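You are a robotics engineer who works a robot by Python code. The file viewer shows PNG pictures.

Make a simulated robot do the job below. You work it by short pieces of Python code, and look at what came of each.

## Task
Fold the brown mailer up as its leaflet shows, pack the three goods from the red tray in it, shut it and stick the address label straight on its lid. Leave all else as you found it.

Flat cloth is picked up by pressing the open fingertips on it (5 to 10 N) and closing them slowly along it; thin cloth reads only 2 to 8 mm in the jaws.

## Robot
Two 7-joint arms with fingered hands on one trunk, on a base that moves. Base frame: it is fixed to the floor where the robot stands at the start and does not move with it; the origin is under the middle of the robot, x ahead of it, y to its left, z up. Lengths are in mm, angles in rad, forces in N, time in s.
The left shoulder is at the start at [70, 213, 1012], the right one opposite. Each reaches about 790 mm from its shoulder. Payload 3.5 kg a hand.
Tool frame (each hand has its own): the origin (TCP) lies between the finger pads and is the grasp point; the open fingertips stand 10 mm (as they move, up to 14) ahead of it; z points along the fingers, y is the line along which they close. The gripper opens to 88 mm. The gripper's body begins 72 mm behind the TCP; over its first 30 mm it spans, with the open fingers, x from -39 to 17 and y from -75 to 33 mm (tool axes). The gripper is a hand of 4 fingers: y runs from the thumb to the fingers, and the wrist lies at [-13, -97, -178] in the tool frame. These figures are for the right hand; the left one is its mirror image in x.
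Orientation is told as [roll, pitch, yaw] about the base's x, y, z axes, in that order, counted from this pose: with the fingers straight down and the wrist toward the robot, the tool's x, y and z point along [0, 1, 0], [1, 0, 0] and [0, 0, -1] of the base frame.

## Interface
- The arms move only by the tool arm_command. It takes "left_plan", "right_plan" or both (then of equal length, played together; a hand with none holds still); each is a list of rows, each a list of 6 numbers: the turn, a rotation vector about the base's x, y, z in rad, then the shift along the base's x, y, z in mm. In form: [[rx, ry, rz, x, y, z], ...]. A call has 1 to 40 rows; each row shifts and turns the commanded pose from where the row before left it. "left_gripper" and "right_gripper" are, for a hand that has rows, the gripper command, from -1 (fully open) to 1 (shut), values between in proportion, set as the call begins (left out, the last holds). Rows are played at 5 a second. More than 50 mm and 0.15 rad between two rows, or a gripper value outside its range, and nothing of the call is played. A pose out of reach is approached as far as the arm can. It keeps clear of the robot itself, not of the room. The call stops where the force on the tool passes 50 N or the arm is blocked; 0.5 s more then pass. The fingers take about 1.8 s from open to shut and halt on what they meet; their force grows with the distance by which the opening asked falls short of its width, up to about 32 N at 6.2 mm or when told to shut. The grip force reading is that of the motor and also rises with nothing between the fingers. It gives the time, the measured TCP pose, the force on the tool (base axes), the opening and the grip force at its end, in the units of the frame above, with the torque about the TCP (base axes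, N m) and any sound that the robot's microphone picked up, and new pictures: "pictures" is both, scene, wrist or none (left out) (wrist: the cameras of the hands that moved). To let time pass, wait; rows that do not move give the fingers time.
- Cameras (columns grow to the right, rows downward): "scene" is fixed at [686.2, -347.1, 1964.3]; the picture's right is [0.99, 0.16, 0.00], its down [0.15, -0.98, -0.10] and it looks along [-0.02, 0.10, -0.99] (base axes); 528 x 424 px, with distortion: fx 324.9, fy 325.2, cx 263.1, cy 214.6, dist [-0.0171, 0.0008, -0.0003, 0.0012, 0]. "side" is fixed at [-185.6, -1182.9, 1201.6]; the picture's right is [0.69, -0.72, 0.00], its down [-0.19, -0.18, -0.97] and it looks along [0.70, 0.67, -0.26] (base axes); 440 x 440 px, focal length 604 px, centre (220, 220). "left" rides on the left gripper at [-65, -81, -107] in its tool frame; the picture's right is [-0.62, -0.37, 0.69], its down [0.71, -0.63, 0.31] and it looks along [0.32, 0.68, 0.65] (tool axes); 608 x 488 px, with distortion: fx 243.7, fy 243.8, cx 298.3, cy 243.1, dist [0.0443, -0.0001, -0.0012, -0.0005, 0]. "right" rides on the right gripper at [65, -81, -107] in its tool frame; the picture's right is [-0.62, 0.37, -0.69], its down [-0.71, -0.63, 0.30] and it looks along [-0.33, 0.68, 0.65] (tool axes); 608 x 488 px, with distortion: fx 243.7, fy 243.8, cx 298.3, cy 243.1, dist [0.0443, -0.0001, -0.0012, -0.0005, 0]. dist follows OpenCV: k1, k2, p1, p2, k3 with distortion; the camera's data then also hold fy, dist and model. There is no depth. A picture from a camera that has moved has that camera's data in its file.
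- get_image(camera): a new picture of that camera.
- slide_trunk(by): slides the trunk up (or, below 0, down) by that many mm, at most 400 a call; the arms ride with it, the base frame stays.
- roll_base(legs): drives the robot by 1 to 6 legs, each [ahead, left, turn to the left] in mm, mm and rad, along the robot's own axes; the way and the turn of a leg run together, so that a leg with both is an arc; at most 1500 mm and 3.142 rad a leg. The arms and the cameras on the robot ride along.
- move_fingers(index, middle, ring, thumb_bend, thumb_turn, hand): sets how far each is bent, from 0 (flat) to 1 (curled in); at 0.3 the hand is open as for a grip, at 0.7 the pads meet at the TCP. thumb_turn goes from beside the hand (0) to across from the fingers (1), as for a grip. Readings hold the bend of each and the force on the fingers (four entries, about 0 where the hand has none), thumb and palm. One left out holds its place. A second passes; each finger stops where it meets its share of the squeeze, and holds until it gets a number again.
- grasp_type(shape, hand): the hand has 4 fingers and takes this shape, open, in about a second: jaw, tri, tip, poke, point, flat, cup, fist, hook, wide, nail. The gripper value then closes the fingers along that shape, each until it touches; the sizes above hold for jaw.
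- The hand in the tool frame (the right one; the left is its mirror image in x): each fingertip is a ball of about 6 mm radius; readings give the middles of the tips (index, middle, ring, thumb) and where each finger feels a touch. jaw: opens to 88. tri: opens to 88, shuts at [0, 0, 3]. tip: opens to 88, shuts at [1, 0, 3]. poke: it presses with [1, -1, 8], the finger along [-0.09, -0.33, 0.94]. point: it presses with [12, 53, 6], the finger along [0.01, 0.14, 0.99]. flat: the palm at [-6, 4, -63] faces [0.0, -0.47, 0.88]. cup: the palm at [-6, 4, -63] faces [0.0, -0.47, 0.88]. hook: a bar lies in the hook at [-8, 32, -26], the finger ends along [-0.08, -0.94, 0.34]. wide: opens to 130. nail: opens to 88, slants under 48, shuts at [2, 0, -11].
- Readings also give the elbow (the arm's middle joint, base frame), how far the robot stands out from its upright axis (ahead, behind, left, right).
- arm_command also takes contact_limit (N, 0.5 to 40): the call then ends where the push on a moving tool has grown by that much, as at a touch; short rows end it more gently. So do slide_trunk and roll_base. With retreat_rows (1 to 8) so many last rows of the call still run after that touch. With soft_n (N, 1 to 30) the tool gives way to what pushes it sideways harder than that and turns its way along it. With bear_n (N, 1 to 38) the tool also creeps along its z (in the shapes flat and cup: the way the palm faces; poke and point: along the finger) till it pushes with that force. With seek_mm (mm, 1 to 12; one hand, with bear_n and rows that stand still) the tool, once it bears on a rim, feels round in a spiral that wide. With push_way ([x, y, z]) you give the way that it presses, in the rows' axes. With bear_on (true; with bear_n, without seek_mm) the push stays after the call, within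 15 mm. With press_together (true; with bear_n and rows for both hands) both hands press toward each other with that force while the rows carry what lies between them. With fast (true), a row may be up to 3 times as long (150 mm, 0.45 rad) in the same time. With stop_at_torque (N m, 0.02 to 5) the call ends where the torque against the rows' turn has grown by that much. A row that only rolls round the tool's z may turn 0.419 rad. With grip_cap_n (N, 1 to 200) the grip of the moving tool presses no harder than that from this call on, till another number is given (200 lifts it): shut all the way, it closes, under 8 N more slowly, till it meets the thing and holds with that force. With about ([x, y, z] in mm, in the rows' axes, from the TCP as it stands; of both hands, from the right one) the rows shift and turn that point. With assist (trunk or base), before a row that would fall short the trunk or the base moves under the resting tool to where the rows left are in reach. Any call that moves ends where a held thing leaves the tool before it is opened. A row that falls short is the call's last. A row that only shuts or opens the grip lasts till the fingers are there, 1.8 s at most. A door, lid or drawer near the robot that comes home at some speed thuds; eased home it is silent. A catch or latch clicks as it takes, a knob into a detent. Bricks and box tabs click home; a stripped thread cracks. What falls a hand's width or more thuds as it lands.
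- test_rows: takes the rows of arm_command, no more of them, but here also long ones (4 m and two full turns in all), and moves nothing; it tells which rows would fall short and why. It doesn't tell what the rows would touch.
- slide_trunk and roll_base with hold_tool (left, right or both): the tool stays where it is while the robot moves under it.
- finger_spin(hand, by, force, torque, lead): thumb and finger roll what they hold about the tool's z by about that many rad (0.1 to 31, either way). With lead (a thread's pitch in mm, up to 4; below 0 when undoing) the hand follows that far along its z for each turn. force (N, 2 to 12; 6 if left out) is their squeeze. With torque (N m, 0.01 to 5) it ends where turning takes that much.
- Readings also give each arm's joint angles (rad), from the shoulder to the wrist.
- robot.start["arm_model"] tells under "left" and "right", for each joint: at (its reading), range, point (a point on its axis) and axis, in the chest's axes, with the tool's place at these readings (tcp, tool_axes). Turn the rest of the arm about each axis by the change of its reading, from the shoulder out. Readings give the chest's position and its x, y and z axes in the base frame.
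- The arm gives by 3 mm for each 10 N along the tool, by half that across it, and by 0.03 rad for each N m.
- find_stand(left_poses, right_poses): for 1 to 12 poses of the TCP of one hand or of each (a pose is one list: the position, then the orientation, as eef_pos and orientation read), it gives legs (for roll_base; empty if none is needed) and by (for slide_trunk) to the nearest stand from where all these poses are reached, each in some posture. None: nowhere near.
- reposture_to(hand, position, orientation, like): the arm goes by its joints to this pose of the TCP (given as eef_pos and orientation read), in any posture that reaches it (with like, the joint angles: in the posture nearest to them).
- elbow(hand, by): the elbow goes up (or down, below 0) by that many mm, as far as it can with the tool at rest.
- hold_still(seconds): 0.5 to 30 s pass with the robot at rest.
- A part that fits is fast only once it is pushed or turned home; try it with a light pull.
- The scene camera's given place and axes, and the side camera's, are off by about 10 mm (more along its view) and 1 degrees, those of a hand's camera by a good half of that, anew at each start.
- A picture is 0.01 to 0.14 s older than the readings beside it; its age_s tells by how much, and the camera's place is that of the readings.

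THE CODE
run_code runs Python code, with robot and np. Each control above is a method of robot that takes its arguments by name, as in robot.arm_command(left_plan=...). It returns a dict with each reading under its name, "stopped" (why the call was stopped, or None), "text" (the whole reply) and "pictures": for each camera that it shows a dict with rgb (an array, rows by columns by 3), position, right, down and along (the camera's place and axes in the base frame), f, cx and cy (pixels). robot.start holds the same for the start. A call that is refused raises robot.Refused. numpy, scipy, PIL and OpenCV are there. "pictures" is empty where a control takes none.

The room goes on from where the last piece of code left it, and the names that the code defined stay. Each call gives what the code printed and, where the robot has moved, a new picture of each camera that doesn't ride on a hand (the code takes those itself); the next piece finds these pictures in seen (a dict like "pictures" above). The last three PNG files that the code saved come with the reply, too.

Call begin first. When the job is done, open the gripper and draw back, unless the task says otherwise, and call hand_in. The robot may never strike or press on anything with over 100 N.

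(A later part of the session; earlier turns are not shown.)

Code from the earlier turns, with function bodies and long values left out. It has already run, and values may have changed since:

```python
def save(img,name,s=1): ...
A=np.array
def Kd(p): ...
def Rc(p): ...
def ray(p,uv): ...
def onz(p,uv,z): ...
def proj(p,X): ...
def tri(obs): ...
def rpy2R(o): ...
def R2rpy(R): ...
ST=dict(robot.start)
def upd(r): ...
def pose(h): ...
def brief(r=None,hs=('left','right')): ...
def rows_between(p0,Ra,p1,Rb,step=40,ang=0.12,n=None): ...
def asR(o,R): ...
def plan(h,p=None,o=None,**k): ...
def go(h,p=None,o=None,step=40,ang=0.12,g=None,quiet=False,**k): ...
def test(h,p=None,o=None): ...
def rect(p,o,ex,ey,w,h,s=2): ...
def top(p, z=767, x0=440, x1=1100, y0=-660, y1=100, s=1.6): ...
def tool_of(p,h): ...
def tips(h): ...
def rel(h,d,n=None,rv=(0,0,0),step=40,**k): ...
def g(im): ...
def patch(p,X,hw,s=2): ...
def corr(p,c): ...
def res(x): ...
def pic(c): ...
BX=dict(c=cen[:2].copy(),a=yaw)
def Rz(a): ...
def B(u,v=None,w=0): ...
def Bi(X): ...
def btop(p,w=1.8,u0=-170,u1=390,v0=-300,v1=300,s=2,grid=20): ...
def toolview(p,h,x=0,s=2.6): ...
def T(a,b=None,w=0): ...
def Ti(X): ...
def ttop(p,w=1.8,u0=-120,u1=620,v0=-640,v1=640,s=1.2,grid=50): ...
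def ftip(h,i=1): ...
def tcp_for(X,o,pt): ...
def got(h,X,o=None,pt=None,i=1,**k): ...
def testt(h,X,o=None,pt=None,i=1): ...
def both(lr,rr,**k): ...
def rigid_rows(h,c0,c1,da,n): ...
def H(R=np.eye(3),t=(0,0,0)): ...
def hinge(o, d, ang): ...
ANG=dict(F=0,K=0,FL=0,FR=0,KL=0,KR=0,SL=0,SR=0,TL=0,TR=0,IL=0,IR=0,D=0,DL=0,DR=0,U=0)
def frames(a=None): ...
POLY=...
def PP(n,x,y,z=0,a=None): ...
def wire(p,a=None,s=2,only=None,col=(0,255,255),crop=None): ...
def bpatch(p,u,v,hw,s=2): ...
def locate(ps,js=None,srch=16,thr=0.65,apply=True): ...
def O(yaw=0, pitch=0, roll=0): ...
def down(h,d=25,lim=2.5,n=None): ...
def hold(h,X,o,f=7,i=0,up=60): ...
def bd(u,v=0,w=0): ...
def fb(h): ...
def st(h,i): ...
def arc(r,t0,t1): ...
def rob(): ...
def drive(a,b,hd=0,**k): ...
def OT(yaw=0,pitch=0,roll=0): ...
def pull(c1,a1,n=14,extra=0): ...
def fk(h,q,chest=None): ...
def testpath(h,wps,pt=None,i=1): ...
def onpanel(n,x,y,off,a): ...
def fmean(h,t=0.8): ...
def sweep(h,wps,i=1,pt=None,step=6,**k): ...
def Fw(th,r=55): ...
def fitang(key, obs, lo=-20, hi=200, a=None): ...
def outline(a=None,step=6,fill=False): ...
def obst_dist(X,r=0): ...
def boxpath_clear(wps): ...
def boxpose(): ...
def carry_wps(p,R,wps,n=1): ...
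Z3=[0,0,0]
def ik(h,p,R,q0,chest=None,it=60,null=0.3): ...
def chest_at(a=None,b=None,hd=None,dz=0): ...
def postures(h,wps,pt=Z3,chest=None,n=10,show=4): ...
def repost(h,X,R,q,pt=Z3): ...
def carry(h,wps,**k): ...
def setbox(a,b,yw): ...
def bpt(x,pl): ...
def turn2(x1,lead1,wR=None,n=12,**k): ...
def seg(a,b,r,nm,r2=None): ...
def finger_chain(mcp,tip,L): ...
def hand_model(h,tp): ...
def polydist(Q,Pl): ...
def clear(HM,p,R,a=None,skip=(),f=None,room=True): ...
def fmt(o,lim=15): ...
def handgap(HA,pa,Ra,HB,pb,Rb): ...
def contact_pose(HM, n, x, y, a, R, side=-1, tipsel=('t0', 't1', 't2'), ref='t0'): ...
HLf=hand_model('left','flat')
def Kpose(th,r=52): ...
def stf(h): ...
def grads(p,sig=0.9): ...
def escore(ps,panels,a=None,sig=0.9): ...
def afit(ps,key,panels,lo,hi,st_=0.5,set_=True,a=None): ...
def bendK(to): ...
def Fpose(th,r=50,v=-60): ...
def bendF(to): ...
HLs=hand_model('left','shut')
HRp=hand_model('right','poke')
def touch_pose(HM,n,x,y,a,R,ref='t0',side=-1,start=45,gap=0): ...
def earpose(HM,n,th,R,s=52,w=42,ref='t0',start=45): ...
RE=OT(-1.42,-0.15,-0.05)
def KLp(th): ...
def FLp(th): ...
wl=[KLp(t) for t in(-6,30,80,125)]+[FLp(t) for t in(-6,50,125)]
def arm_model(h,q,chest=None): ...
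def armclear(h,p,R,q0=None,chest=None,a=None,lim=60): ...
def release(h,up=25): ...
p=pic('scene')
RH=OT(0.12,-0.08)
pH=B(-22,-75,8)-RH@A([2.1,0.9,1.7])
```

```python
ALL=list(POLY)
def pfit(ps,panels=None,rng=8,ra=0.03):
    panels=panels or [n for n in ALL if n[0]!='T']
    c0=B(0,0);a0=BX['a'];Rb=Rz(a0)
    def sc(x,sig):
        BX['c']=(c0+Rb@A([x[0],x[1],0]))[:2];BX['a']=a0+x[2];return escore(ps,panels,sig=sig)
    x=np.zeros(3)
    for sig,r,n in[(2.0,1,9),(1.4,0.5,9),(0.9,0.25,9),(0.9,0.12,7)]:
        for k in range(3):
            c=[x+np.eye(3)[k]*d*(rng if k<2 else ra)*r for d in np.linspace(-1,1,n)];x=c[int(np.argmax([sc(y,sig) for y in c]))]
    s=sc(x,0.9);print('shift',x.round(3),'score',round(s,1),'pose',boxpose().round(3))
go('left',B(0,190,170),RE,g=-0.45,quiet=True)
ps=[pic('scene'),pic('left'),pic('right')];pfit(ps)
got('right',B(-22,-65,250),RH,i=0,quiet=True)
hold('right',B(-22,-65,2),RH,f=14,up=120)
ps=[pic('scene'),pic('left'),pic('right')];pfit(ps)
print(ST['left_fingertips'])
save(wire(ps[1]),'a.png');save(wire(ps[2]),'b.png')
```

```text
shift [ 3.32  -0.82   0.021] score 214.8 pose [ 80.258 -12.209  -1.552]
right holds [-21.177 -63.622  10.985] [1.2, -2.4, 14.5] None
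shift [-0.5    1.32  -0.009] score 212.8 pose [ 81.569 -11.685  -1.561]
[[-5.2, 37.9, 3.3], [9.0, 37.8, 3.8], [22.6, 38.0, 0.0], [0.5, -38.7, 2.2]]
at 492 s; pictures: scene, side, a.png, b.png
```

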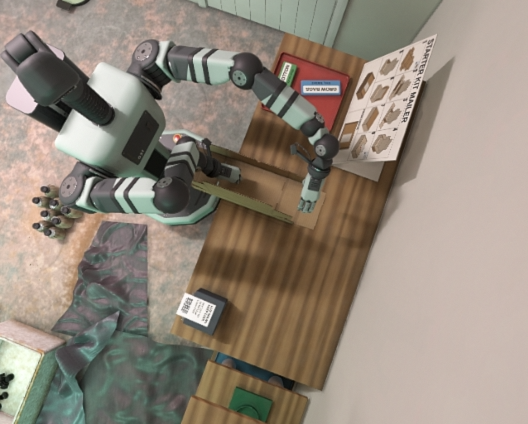

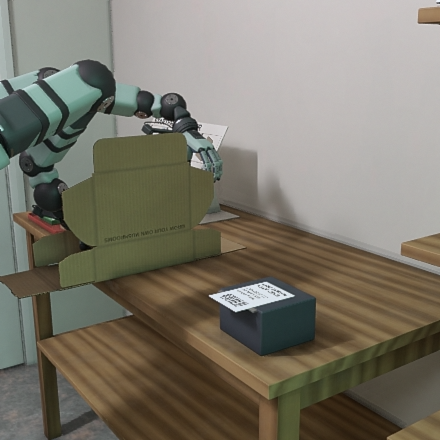

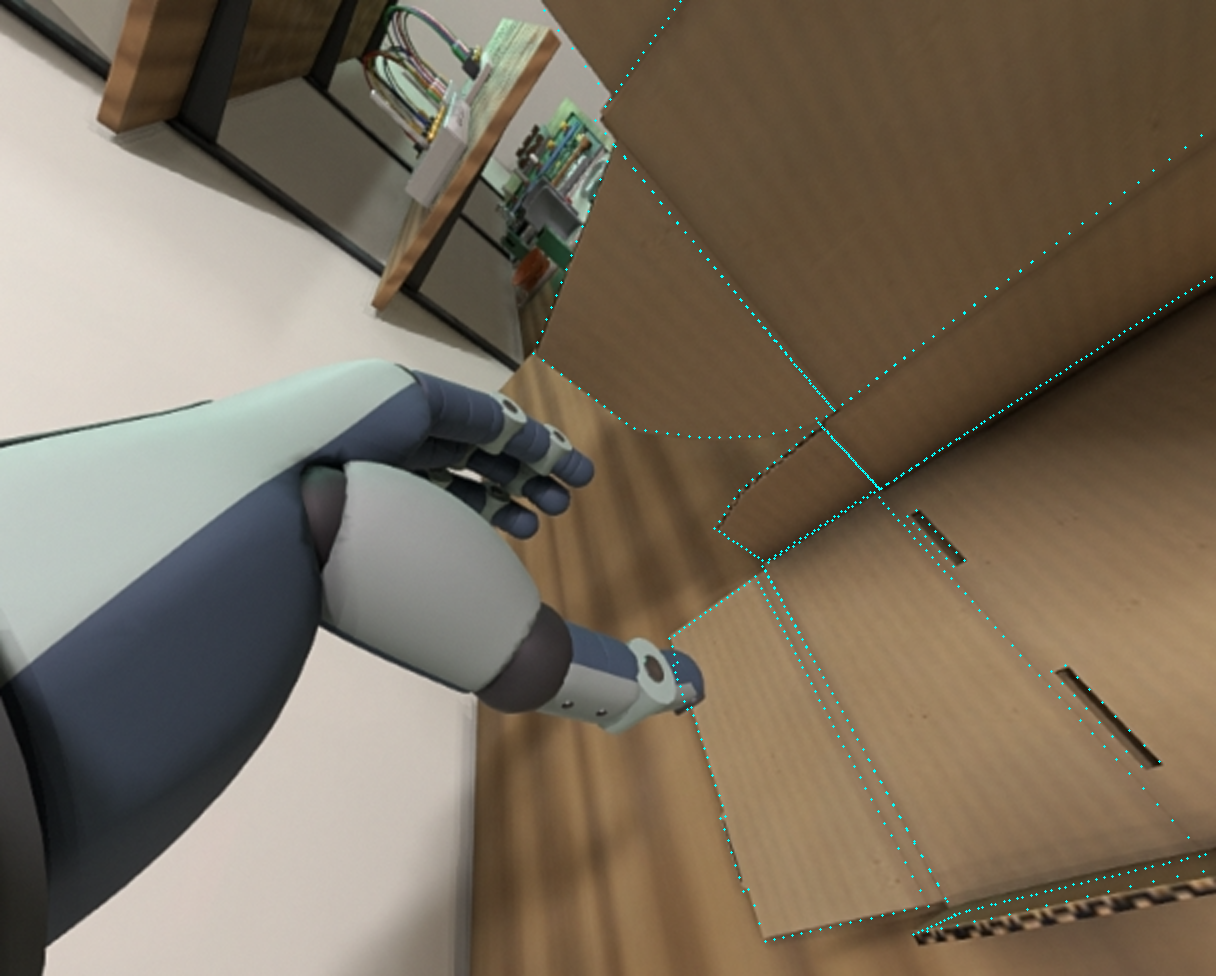

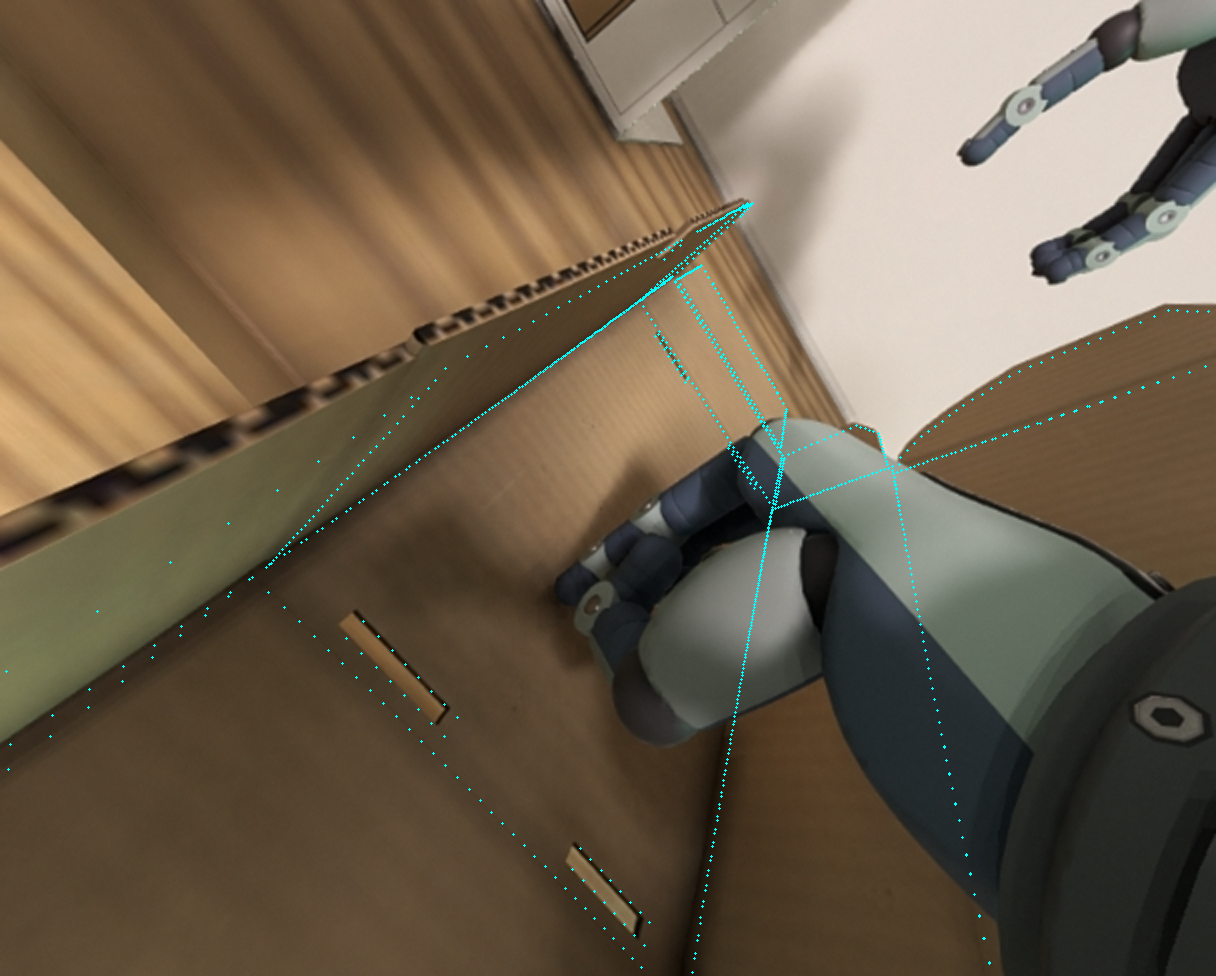

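```python
afit(ps[2:],'F',['F','FL','FR'],75,95)
rel('right',[0,0,0],n=5,bear_n=20,bear_on=True,push_way=[0,0,-1])
p,R=KLp(-7)
sweep('left',[(p+bd(0,15,70),R),(p+bd(0,15,0),R),(p,R)],pt=Z3,step=12);stf('left')
for ths in([0,10,20,30,40,50,60],[70,80,90,100,110,120]):
    sweep('left',[KLp(t) for t in ths],pt=Z3,step=6);fmean('left');stf('left');st('right',0)
p1=pic('left');afit([p1],'KL',['KL'],90,140,set_=False)
sweep('left',[KLp(t) for t in(105,90,75,60)],pt=Z3,step=8)
p2=pic('left');afit([p2],'KL',['KL'],50,110)
save(np.concatenate([wire(p1,dict(KL=120),s=1.4),wire(p2,s=1.4)],1),'a.png')
```

```text
F 82.5 score 19.2 median 14.2
l F [ 0.3 -0.1  0.7] ff [0.0, 0.1, 0.0, 0.1, 0.1, 0.1]
l F [0.8 2.  0.6] ff [2.1, 0.1, 0.1, 0.0, 0.0, 0.0]
r tip [-22.8 -75.4  10.2] F [ 1.   1.4 19.9] ff [20.0, 0.1, 0.0, 0.1, 0.0, 0.0] touch [-3.6  0.6 -6.7] 
l F [-1.4  0.8  0.1] ff [1.0, 0.1, 0.1, 0.0, 0.1, 0.0]
r tip [-23.  -75.5  11.7] F [ 2.1  1.  18.4] ff [18.7, 0.1, 0.0, 0.1, 0.1, 0.1] touch [-3.3  0.2 -7.4] 
KL 121.0 score 6.6 median 3.7
KL 84.5 score 5.6 median 2.4
at 508 s; pictures: scene, side, a.png
```

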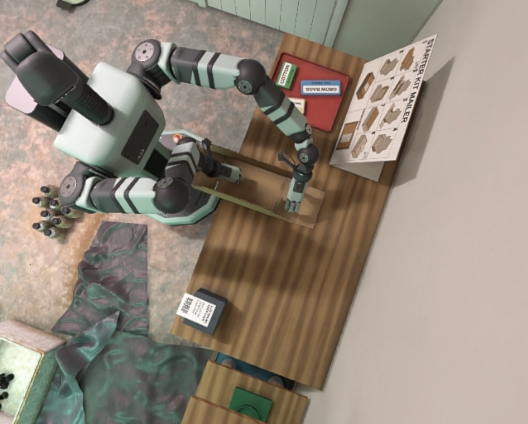

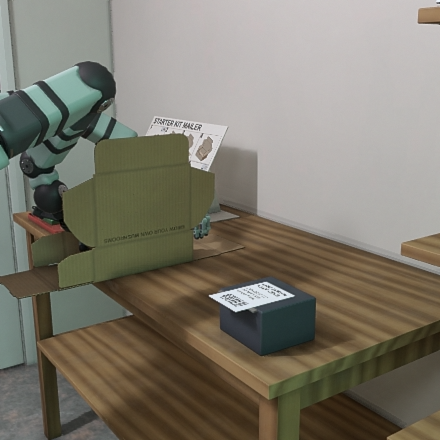

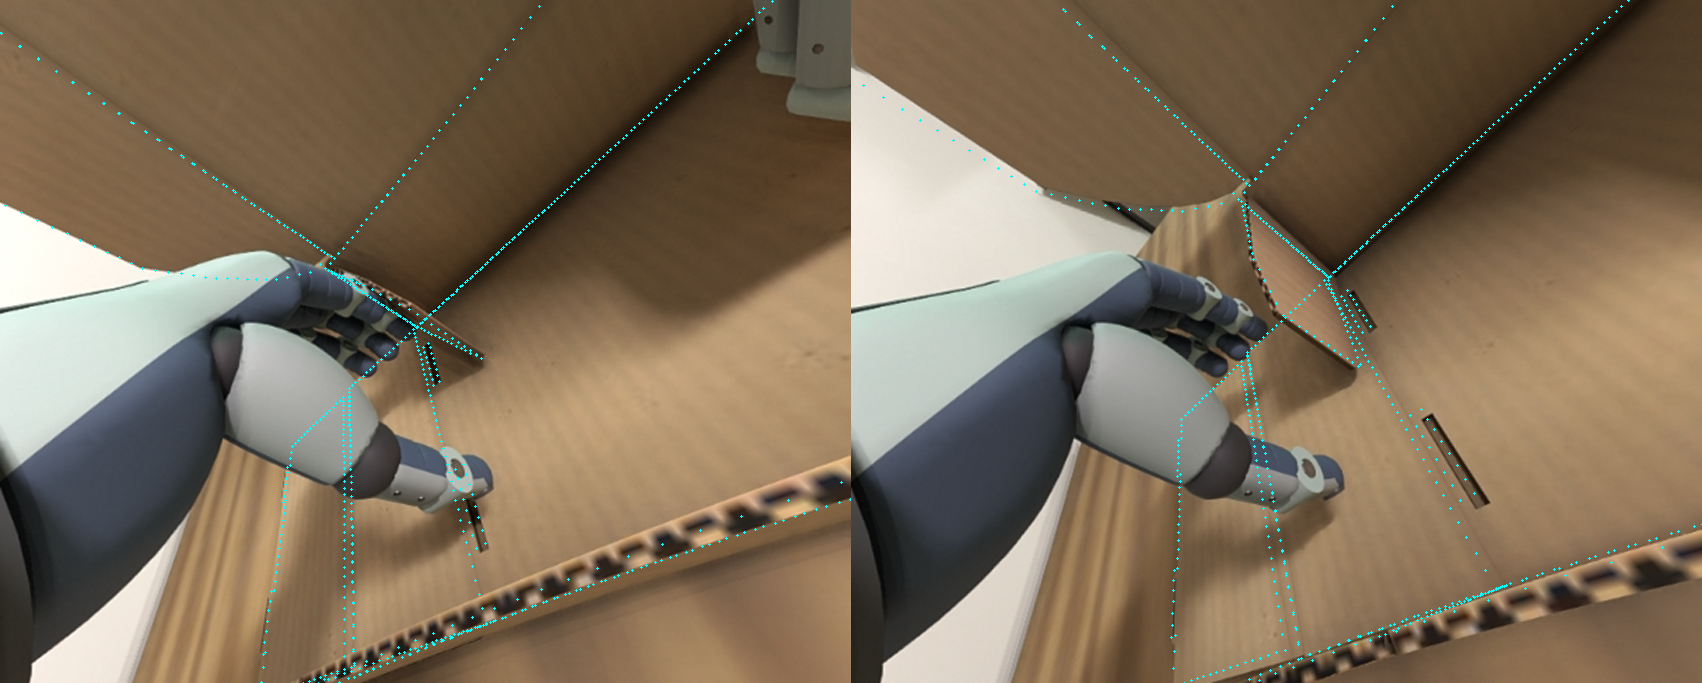

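```python
ANG['F']=83
rel('left',[0,0,70])
for yw,pi_,u,v in[(0,-0.1,25,-72),(-0.1,-0.1,25,-72),(0,-0.2,20,-72),(0,0,20,-72)]:
    RH=OT(yw,pi_);pH=B(u,v,8)-RH@A([2.1,0.9,1.7])
    print(yw,pi_,u,fmt(clear(HRp,pH,RH,dict(F=128),skip=('t0',)),30),'|',fmt(clear(HRp,pH,RH,dict(F=110),skip=('t0',)),20),'|',armclear('right',pH,RH),handgap(HRp,pH,RH,HLf,*Fpose(128,v=-30)))
testpath('left',[(Fpose(55,v=-30)[0]+A([0,0,90]),Fpose(55)[1])]+[Fpose(t,v=-30) for t in(55,90,128)],pt=Z3)
```

```text
0 -0.1 25 DR:-5(wrist) D:7(palm) base:8(f0) table:10(f0) K:13(palm) KR:30(palm) | DR:-5(wrist) D:7(palm) base:8(f0) table:10(f0) K:13(palm) | err 0 margin 0.12 DR:-4(j5) U:37(fore) D:41(j5) (67, np.str_('f0'), np.str_('t0'))
-0.1 -0.1 25 DR:4(wrist) base:8(f0) D:10(palm) table:10(f0) K:12(palm) | DR:4(wrist) base:8(f0) D:10(palm) table:10(f0) K:12(palm) | err 0 margin 0.07 DR:8(j5) U:43(fore) D:47(j5) (68, np.str_('f0'), np.str_('t0'))
0 -0.2 20 DR:0(wrist) base:9(f0) table:11(f0) D:13(palm) K:17(palm) SR:28(th) KR:28(palm) | DR:0(wrist) base:9(f0) table:11(f0) D:13(palm) K:17(palm) | err 1 margin 0.00 DR:8(j5) U:44(fore) D:57(j5) (63, np.str_('f0'), np.str_('t0'))
0 0 20 DR:-1(wrist) base:7(f0) table:9(f0) D:10(wrist) K:17(palm) | DR:-1(wrist) base:7(f0) table:9(f0) D:10(wrist) K:17(palm) | err 0 margin 0.21 DR:-1(j5) U:26(fore) D:28(j5) (60, np.str_('f0'), np.str_('t0'))
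left every row is in reach
at 509 s; pictures: scene, side
```

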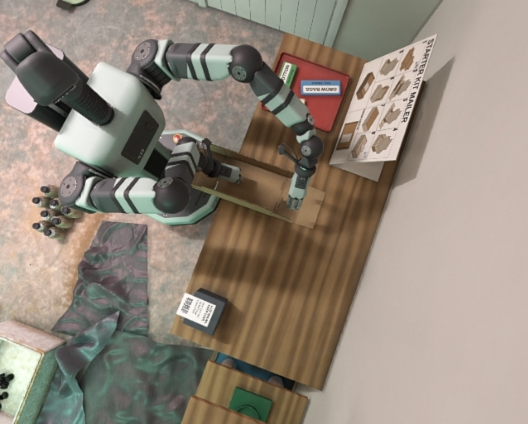

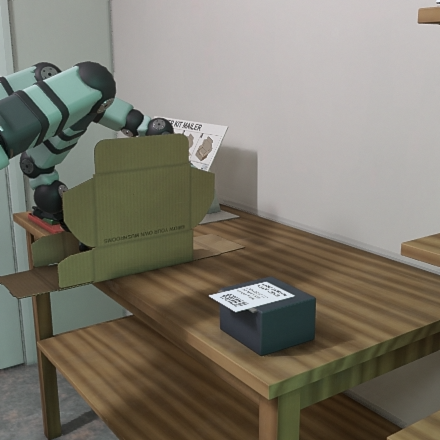

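```python
RH=OT(0.0,-0.03);pH=B(5,-62,8)-RH@A([2.1,0.9,1.7])
print(fmt(clear(HRp,pH,RH,dict(F=130),skip=('t0',)),30),armclear('right',pH,RH))
got('left',B(-100,120,150),OT(-1.1,-0.2),pt=Z3,quiet=True)
upd(robot.grasp_type(shape='flat',hand='left'))
release('right',20)
hold('right',B(5,-62,2),RH,f=16,up=25)
p,R=Fpose(55,v=-40);go('left',p+A([0,0,100]),R,quiet=True)
ps=[pic('scene'),pic('left'),pic('right')];pfit(ps)
def Fpose(th,r=50,v=-45):
    R=OT(-0.95,-0.25);return contact_pose(HLf,'F',r,-v,dict(F=th),R),R
p1,p2,p3=bendF(128)
save(np.concatenate([wire(p1,dict(F=128),s=1.4),wire(p2,s=1.4)],1),'a.png')
```

```text
base:8(f0) table:10(f0) DR:14(wrist) D:20(wrist) F:21(th) FR:29(th) err 0 margin 0.17 DR:14(j5) U:24(fore) D:35(j5)
right holds [  6.358 -59.173   9.949] [5.5, -2.0, 14.1] None
shift [ 1.    -0.18  -0.008] score 263.1 pose [ 81.398 -12.686  -1.569]
l F [-4.3  1.3  0.7] ff [4.0, 0.0, 0.0, 0.0, 0.1, 0.0]
r tip [ 12.2 -64.8  48. ] F [ 1.1 -0.1 16.6] ff [16.5, 0.0, 0.1, 0.1, 0.0, 0.0] touch None 
F 122.5 score 11.0 median 4.4
F 90.5 score 18.4 median 8.2
F 83.0 score 8.1 median 7.6
at 530 s; pictures: scene, side, a.png
```

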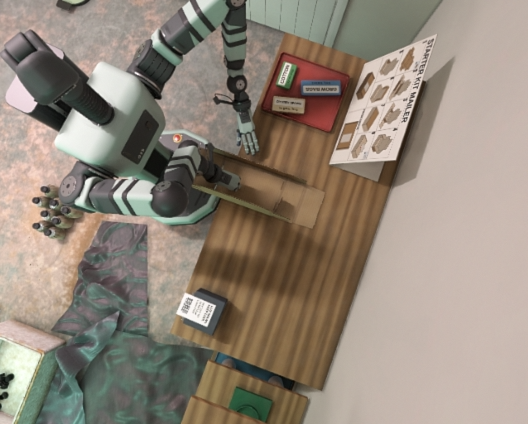

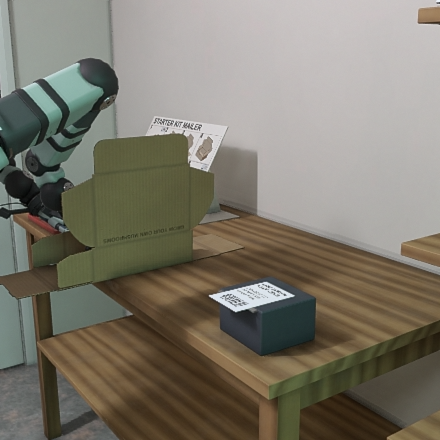

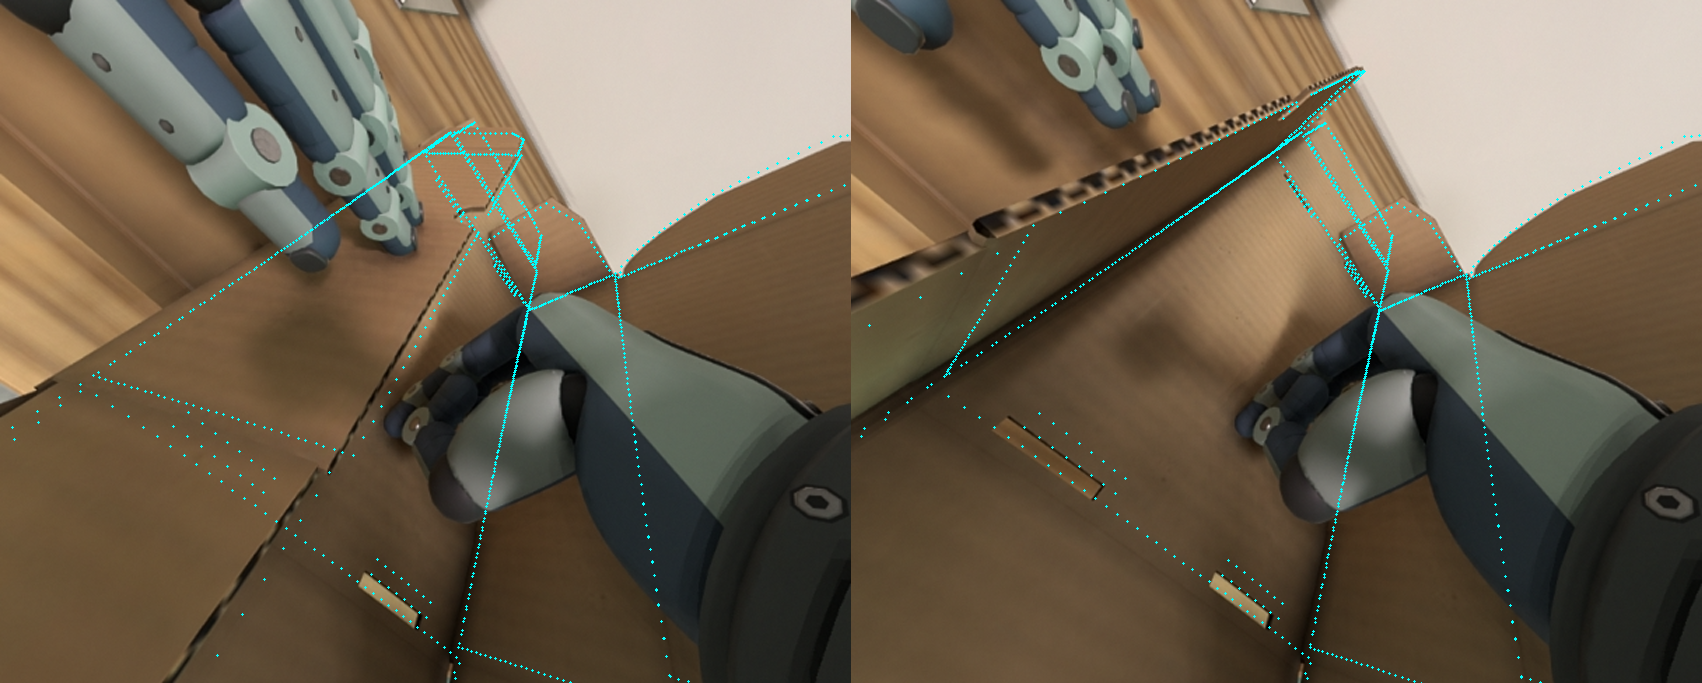

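```python
ANG['F']=89
rel('left',[0,0,100])
upd(robot.grasp_type(shape='jaw',hand='left'));rel('left',[0,0,0],n=8,left_gripper=0.92,grip_cap_n=5)
p,R=FLp(-12);go('left',p+A([0,0,100]),R,quiet=True)
ps=[pic('scene'),pic('left'),pic('right')];pfit(ps);afit(ps,'F',['F','FL','FR'],80,98)
print([fmt(clear(HLs,*FLp(t),{'FL':t}),15) for t in(-12,60,90,120)])
sweep('left',[FLp(-12)],pt=Z3,step=15)
for ths in([0,10,20,30,40,50,60],[70,80,90,100,110,120]):
    sweep('left',[FLp(t) for t in ths],pt=Z3,step=6);fmean('left');stf('left');st('right',0)
p1=pic('left');p3=pic('right');afit([p1,p3],'FL',['FL'],90,140,set_=False)
sweep('left',[FLp(t) for t in(105,90,75,60)],pt=Z3,step=8)
rel('left',[0,0,70])
p2=pic('left');afit([p2,pic('right')],'FL',['FL'],50,110)
save(np.concatenate([wire(p1,dict(FL=120),s=1.4),wire(p2,s=1.4)],1),'a.png')
```

```text
shift [ 4.68  10.82  -0.007] score 224.5 pose [ 92.228 -17.344  -1.576]
F 89.0 score 54.7 median 39.0
['FL:0(f0)', 'FL:-0(f0) F:15(th)', 'FL:0(th) F:13(th)', 'FL:0(th) KL:7(f0)']
l F [-3.2  3.2  0.3] ff [4.6, 0.0, 0.0, 0.1, 0.0, 0.0]
r tip [  2.9 -76.2  10.6] F [ 4.8 -3.8 16.8] ff [16.1, 0.1, 0.0, 0.0, 0.1, 0.1] touch [-3.   3.  -6.8] 
l F [-3.8  4.4  2.8] ff [6.5, 0.0, 0.1, 0.1, 0.1, 0.1]
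r tip [ -0.8 -73.7  10.7] F [ 2.5 -6.1 13.8] ff [14.5, 0.0, 0.0, 0.0, 0.0, 0.0] touch [-1.6  4.  -6.3] 
FL 90.0 score 6.2 median 5.2
FL 59.0 score 5.0 median 3.4
at 552 s; pictures: scene, side, a.png
```

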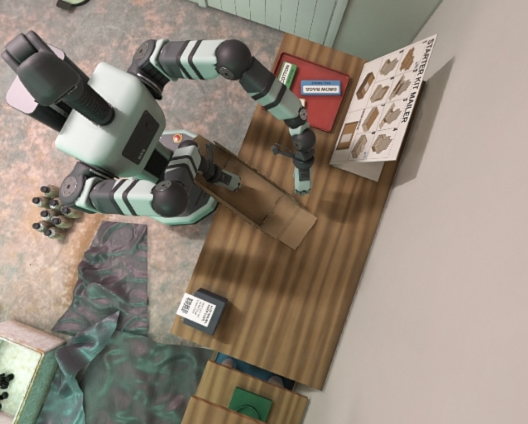

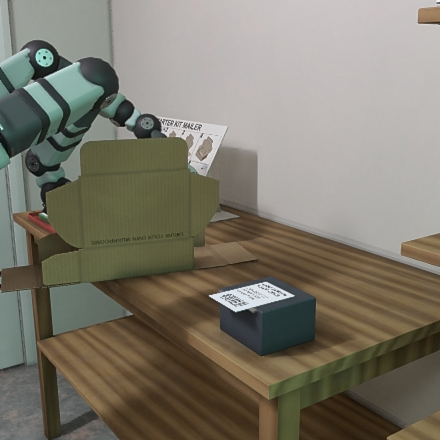

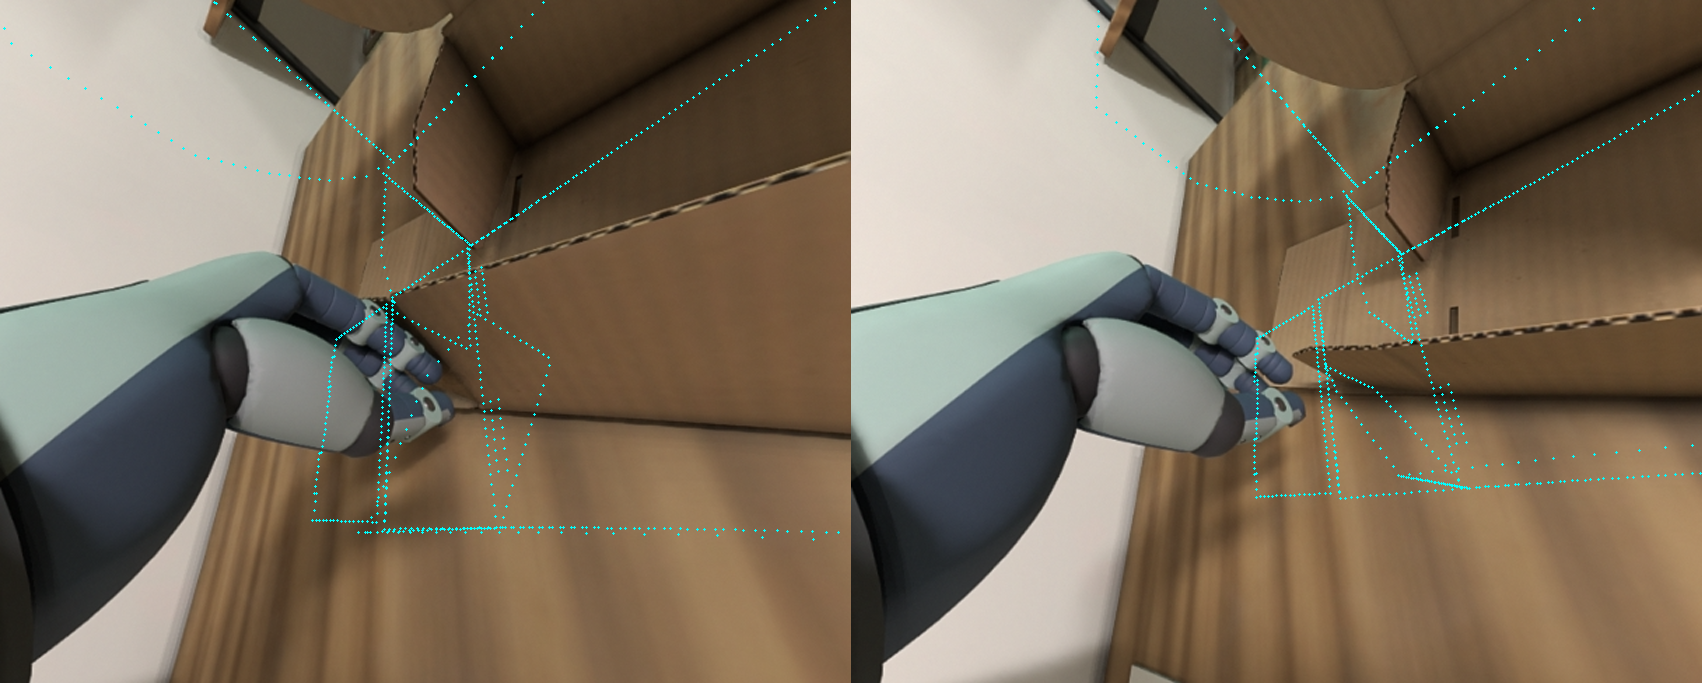

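```python
ps=[pic('scene'),pic('left'),pic('right')]
ANG['FL']=20
save(ttop(ps[0],u0=-250,v0=-350,v1=350,u1=450,s=1.8),'a.png')
save(ps[2]['rgb'],'b.png',2)
brief()
```

```text
left pos [782.1, -133.0, 868.6] ori [-0.003, -0.045, -1.31] F [0.6, -0.2, 0.0] w 4.6 gf 0.2 ff [0.0, 0.1, 0.1, 0.1, 0.0, 0.0]
right pos [555.8, -135.4, 768.3] ori [-0.004, -0.034, -0.208] F [4.2, -3.1, 11.9] w 0.2 gf 0.0 ff [11.5, 0.0, 0.1, 0.0, 0.0, 0.0]
at 552 s; pictures: a.png, b.png
```

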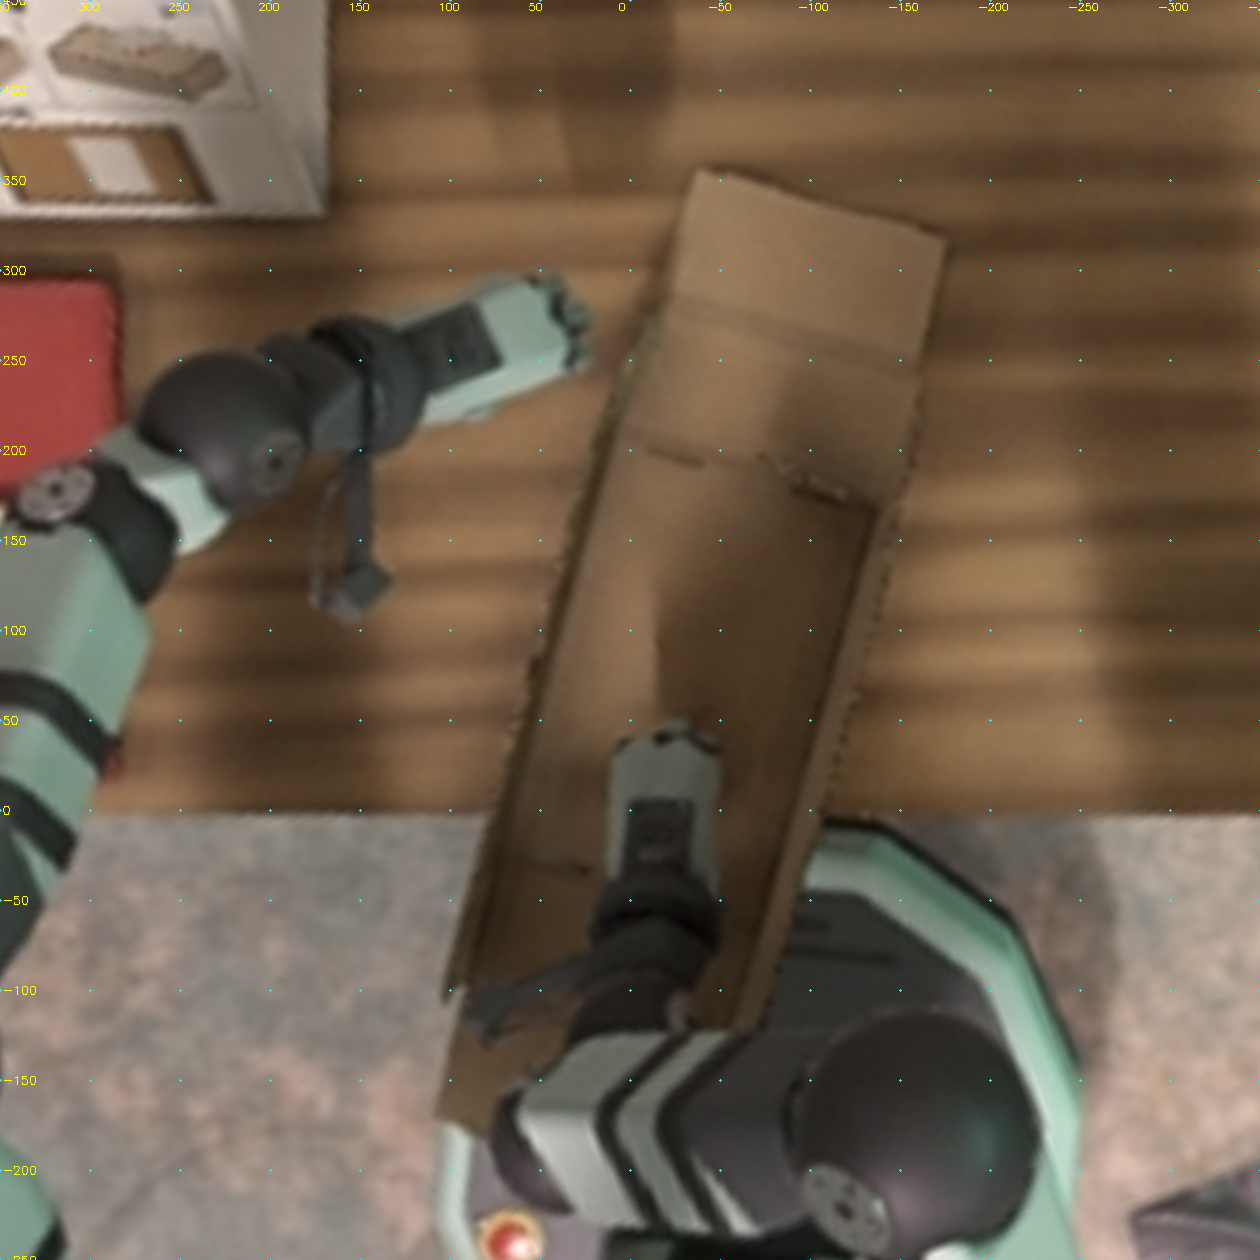

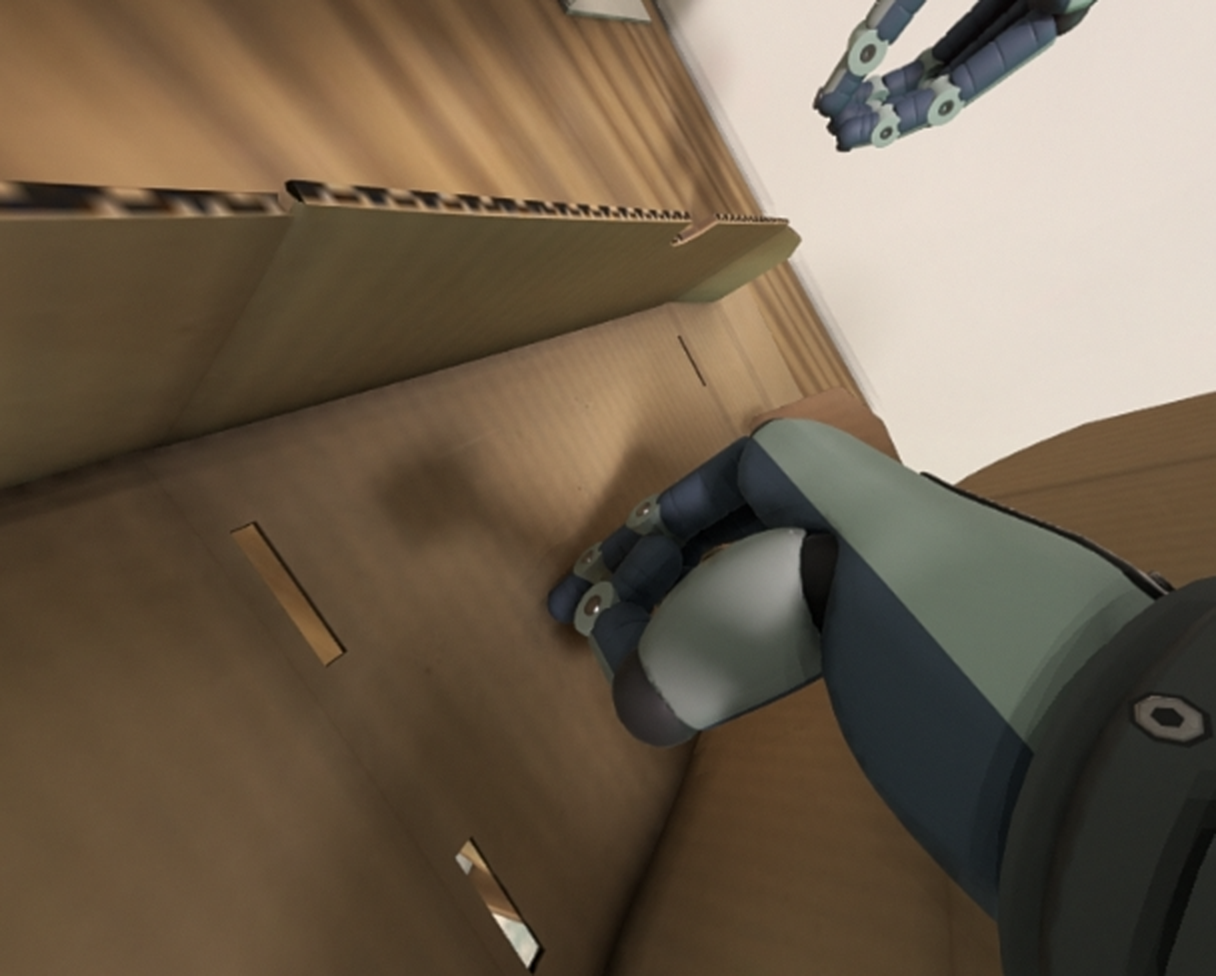

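```python
setbox(82,-33,-1.85);ANG['FL']=12
pfit(ps,rng=14,ra=0.05);pfit(ps)
afit(ps,'FL',['FL'],0,50);afit(ps,'F',['F','FL','FR'],75,100)
save(wire(ps[1]),'b.png')
rel('right',[0,0,0],n=5,bear_n=4,bear_on=True,push_way=[0,0,-1]);st('right',0)
piv=tips('right')[0].copy()
Rg=O(0.2,0);Xg=PP('F',45,-75)
go('left',Xg+A([0,0,70]),Rg,g=-0.2,quiet=True,grip_cap_n=10);rel('left',[0,0,0],n=4);go('left',Xg,Rg,step=15,quiet=True)
rel('left',[0,0,0],n=8,left_gripper=1,grip_cap_n=10);brief(hs=['left'])
def swing(h,piv,da,n=14):
    rows=rigid_rows(h,piv,piv,da,n);r=upd(robot.arm_command(**{h+'_plan':[list(map(float,x)) for x in rows]}))
    c=piv+Rz(da)@(B(0,0)-piv);BX['c']=c[:2];BX['a']+=da;return r
swing('left',piv,0.44,n=16);brief()
rel('left',[0,0,0],n=6,left_gripper=-0.2);rel('left',[0,0,80])
ps=[pic('scene'),pic('left'),pic('right')];pfit(ps,rng=14,ra=0.06);pfit(ps)
save(wire(ps[1]),'a.png')
```

```text
shift [ 4.13  -5.81   0.002] score 209.5 pose [ 75.277 -35.369  -1.848]
shift [0.   0.32 0.  ] score 209.9 pose [ 75.585 -35.456  -1.848]
FL 8.0 score 16.8 median 7.1
F 91.0 score 51.9 median 35.8
r tip [ -0.5 -67.9   9.9] F [-0.4 -1.3  5.8] ff [4.8, 0.0, 0.0, 0.0, 0.0, 0.1] touch [-3.1  0.9 -6.3] 
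left pos [707.5, -127.6, 805.1] ori [0.001, -0.006, -1.86] F [1.6, 0.9, -0.2] w 0.0 gf 10.1 ff [1.9, 4.2, 2.3, 0.1, 9.3, 0.0]
left pos [692.5, -58.1, 804.6] ori [-0.002, -0.002, -1.422] F [-0.8, -0.1, 0.2] w 0.0 gf 9.9 ff [1.9, 5.5, 2.7, 0.0, 9.6, 0.0]
right pos [552.4, -132.4, 769.1] ori [-0.004, -0.026, -0.206] F [0.6, 0.8, 3.0] w 0.2 gf 0.1 ff [4.0, 0.0, 0.1, 0.1, 0.0, 0.0]
shift [-4.375  0.    -0.004] score 222.4 pose [76.775 -1.544 -1.412]
shift [-0.18  -3.    -0.011] score 222.7 pose [73.784 -1.842 -1.422]
at 569 s; pictures: scene, side, b.png, a.png
```

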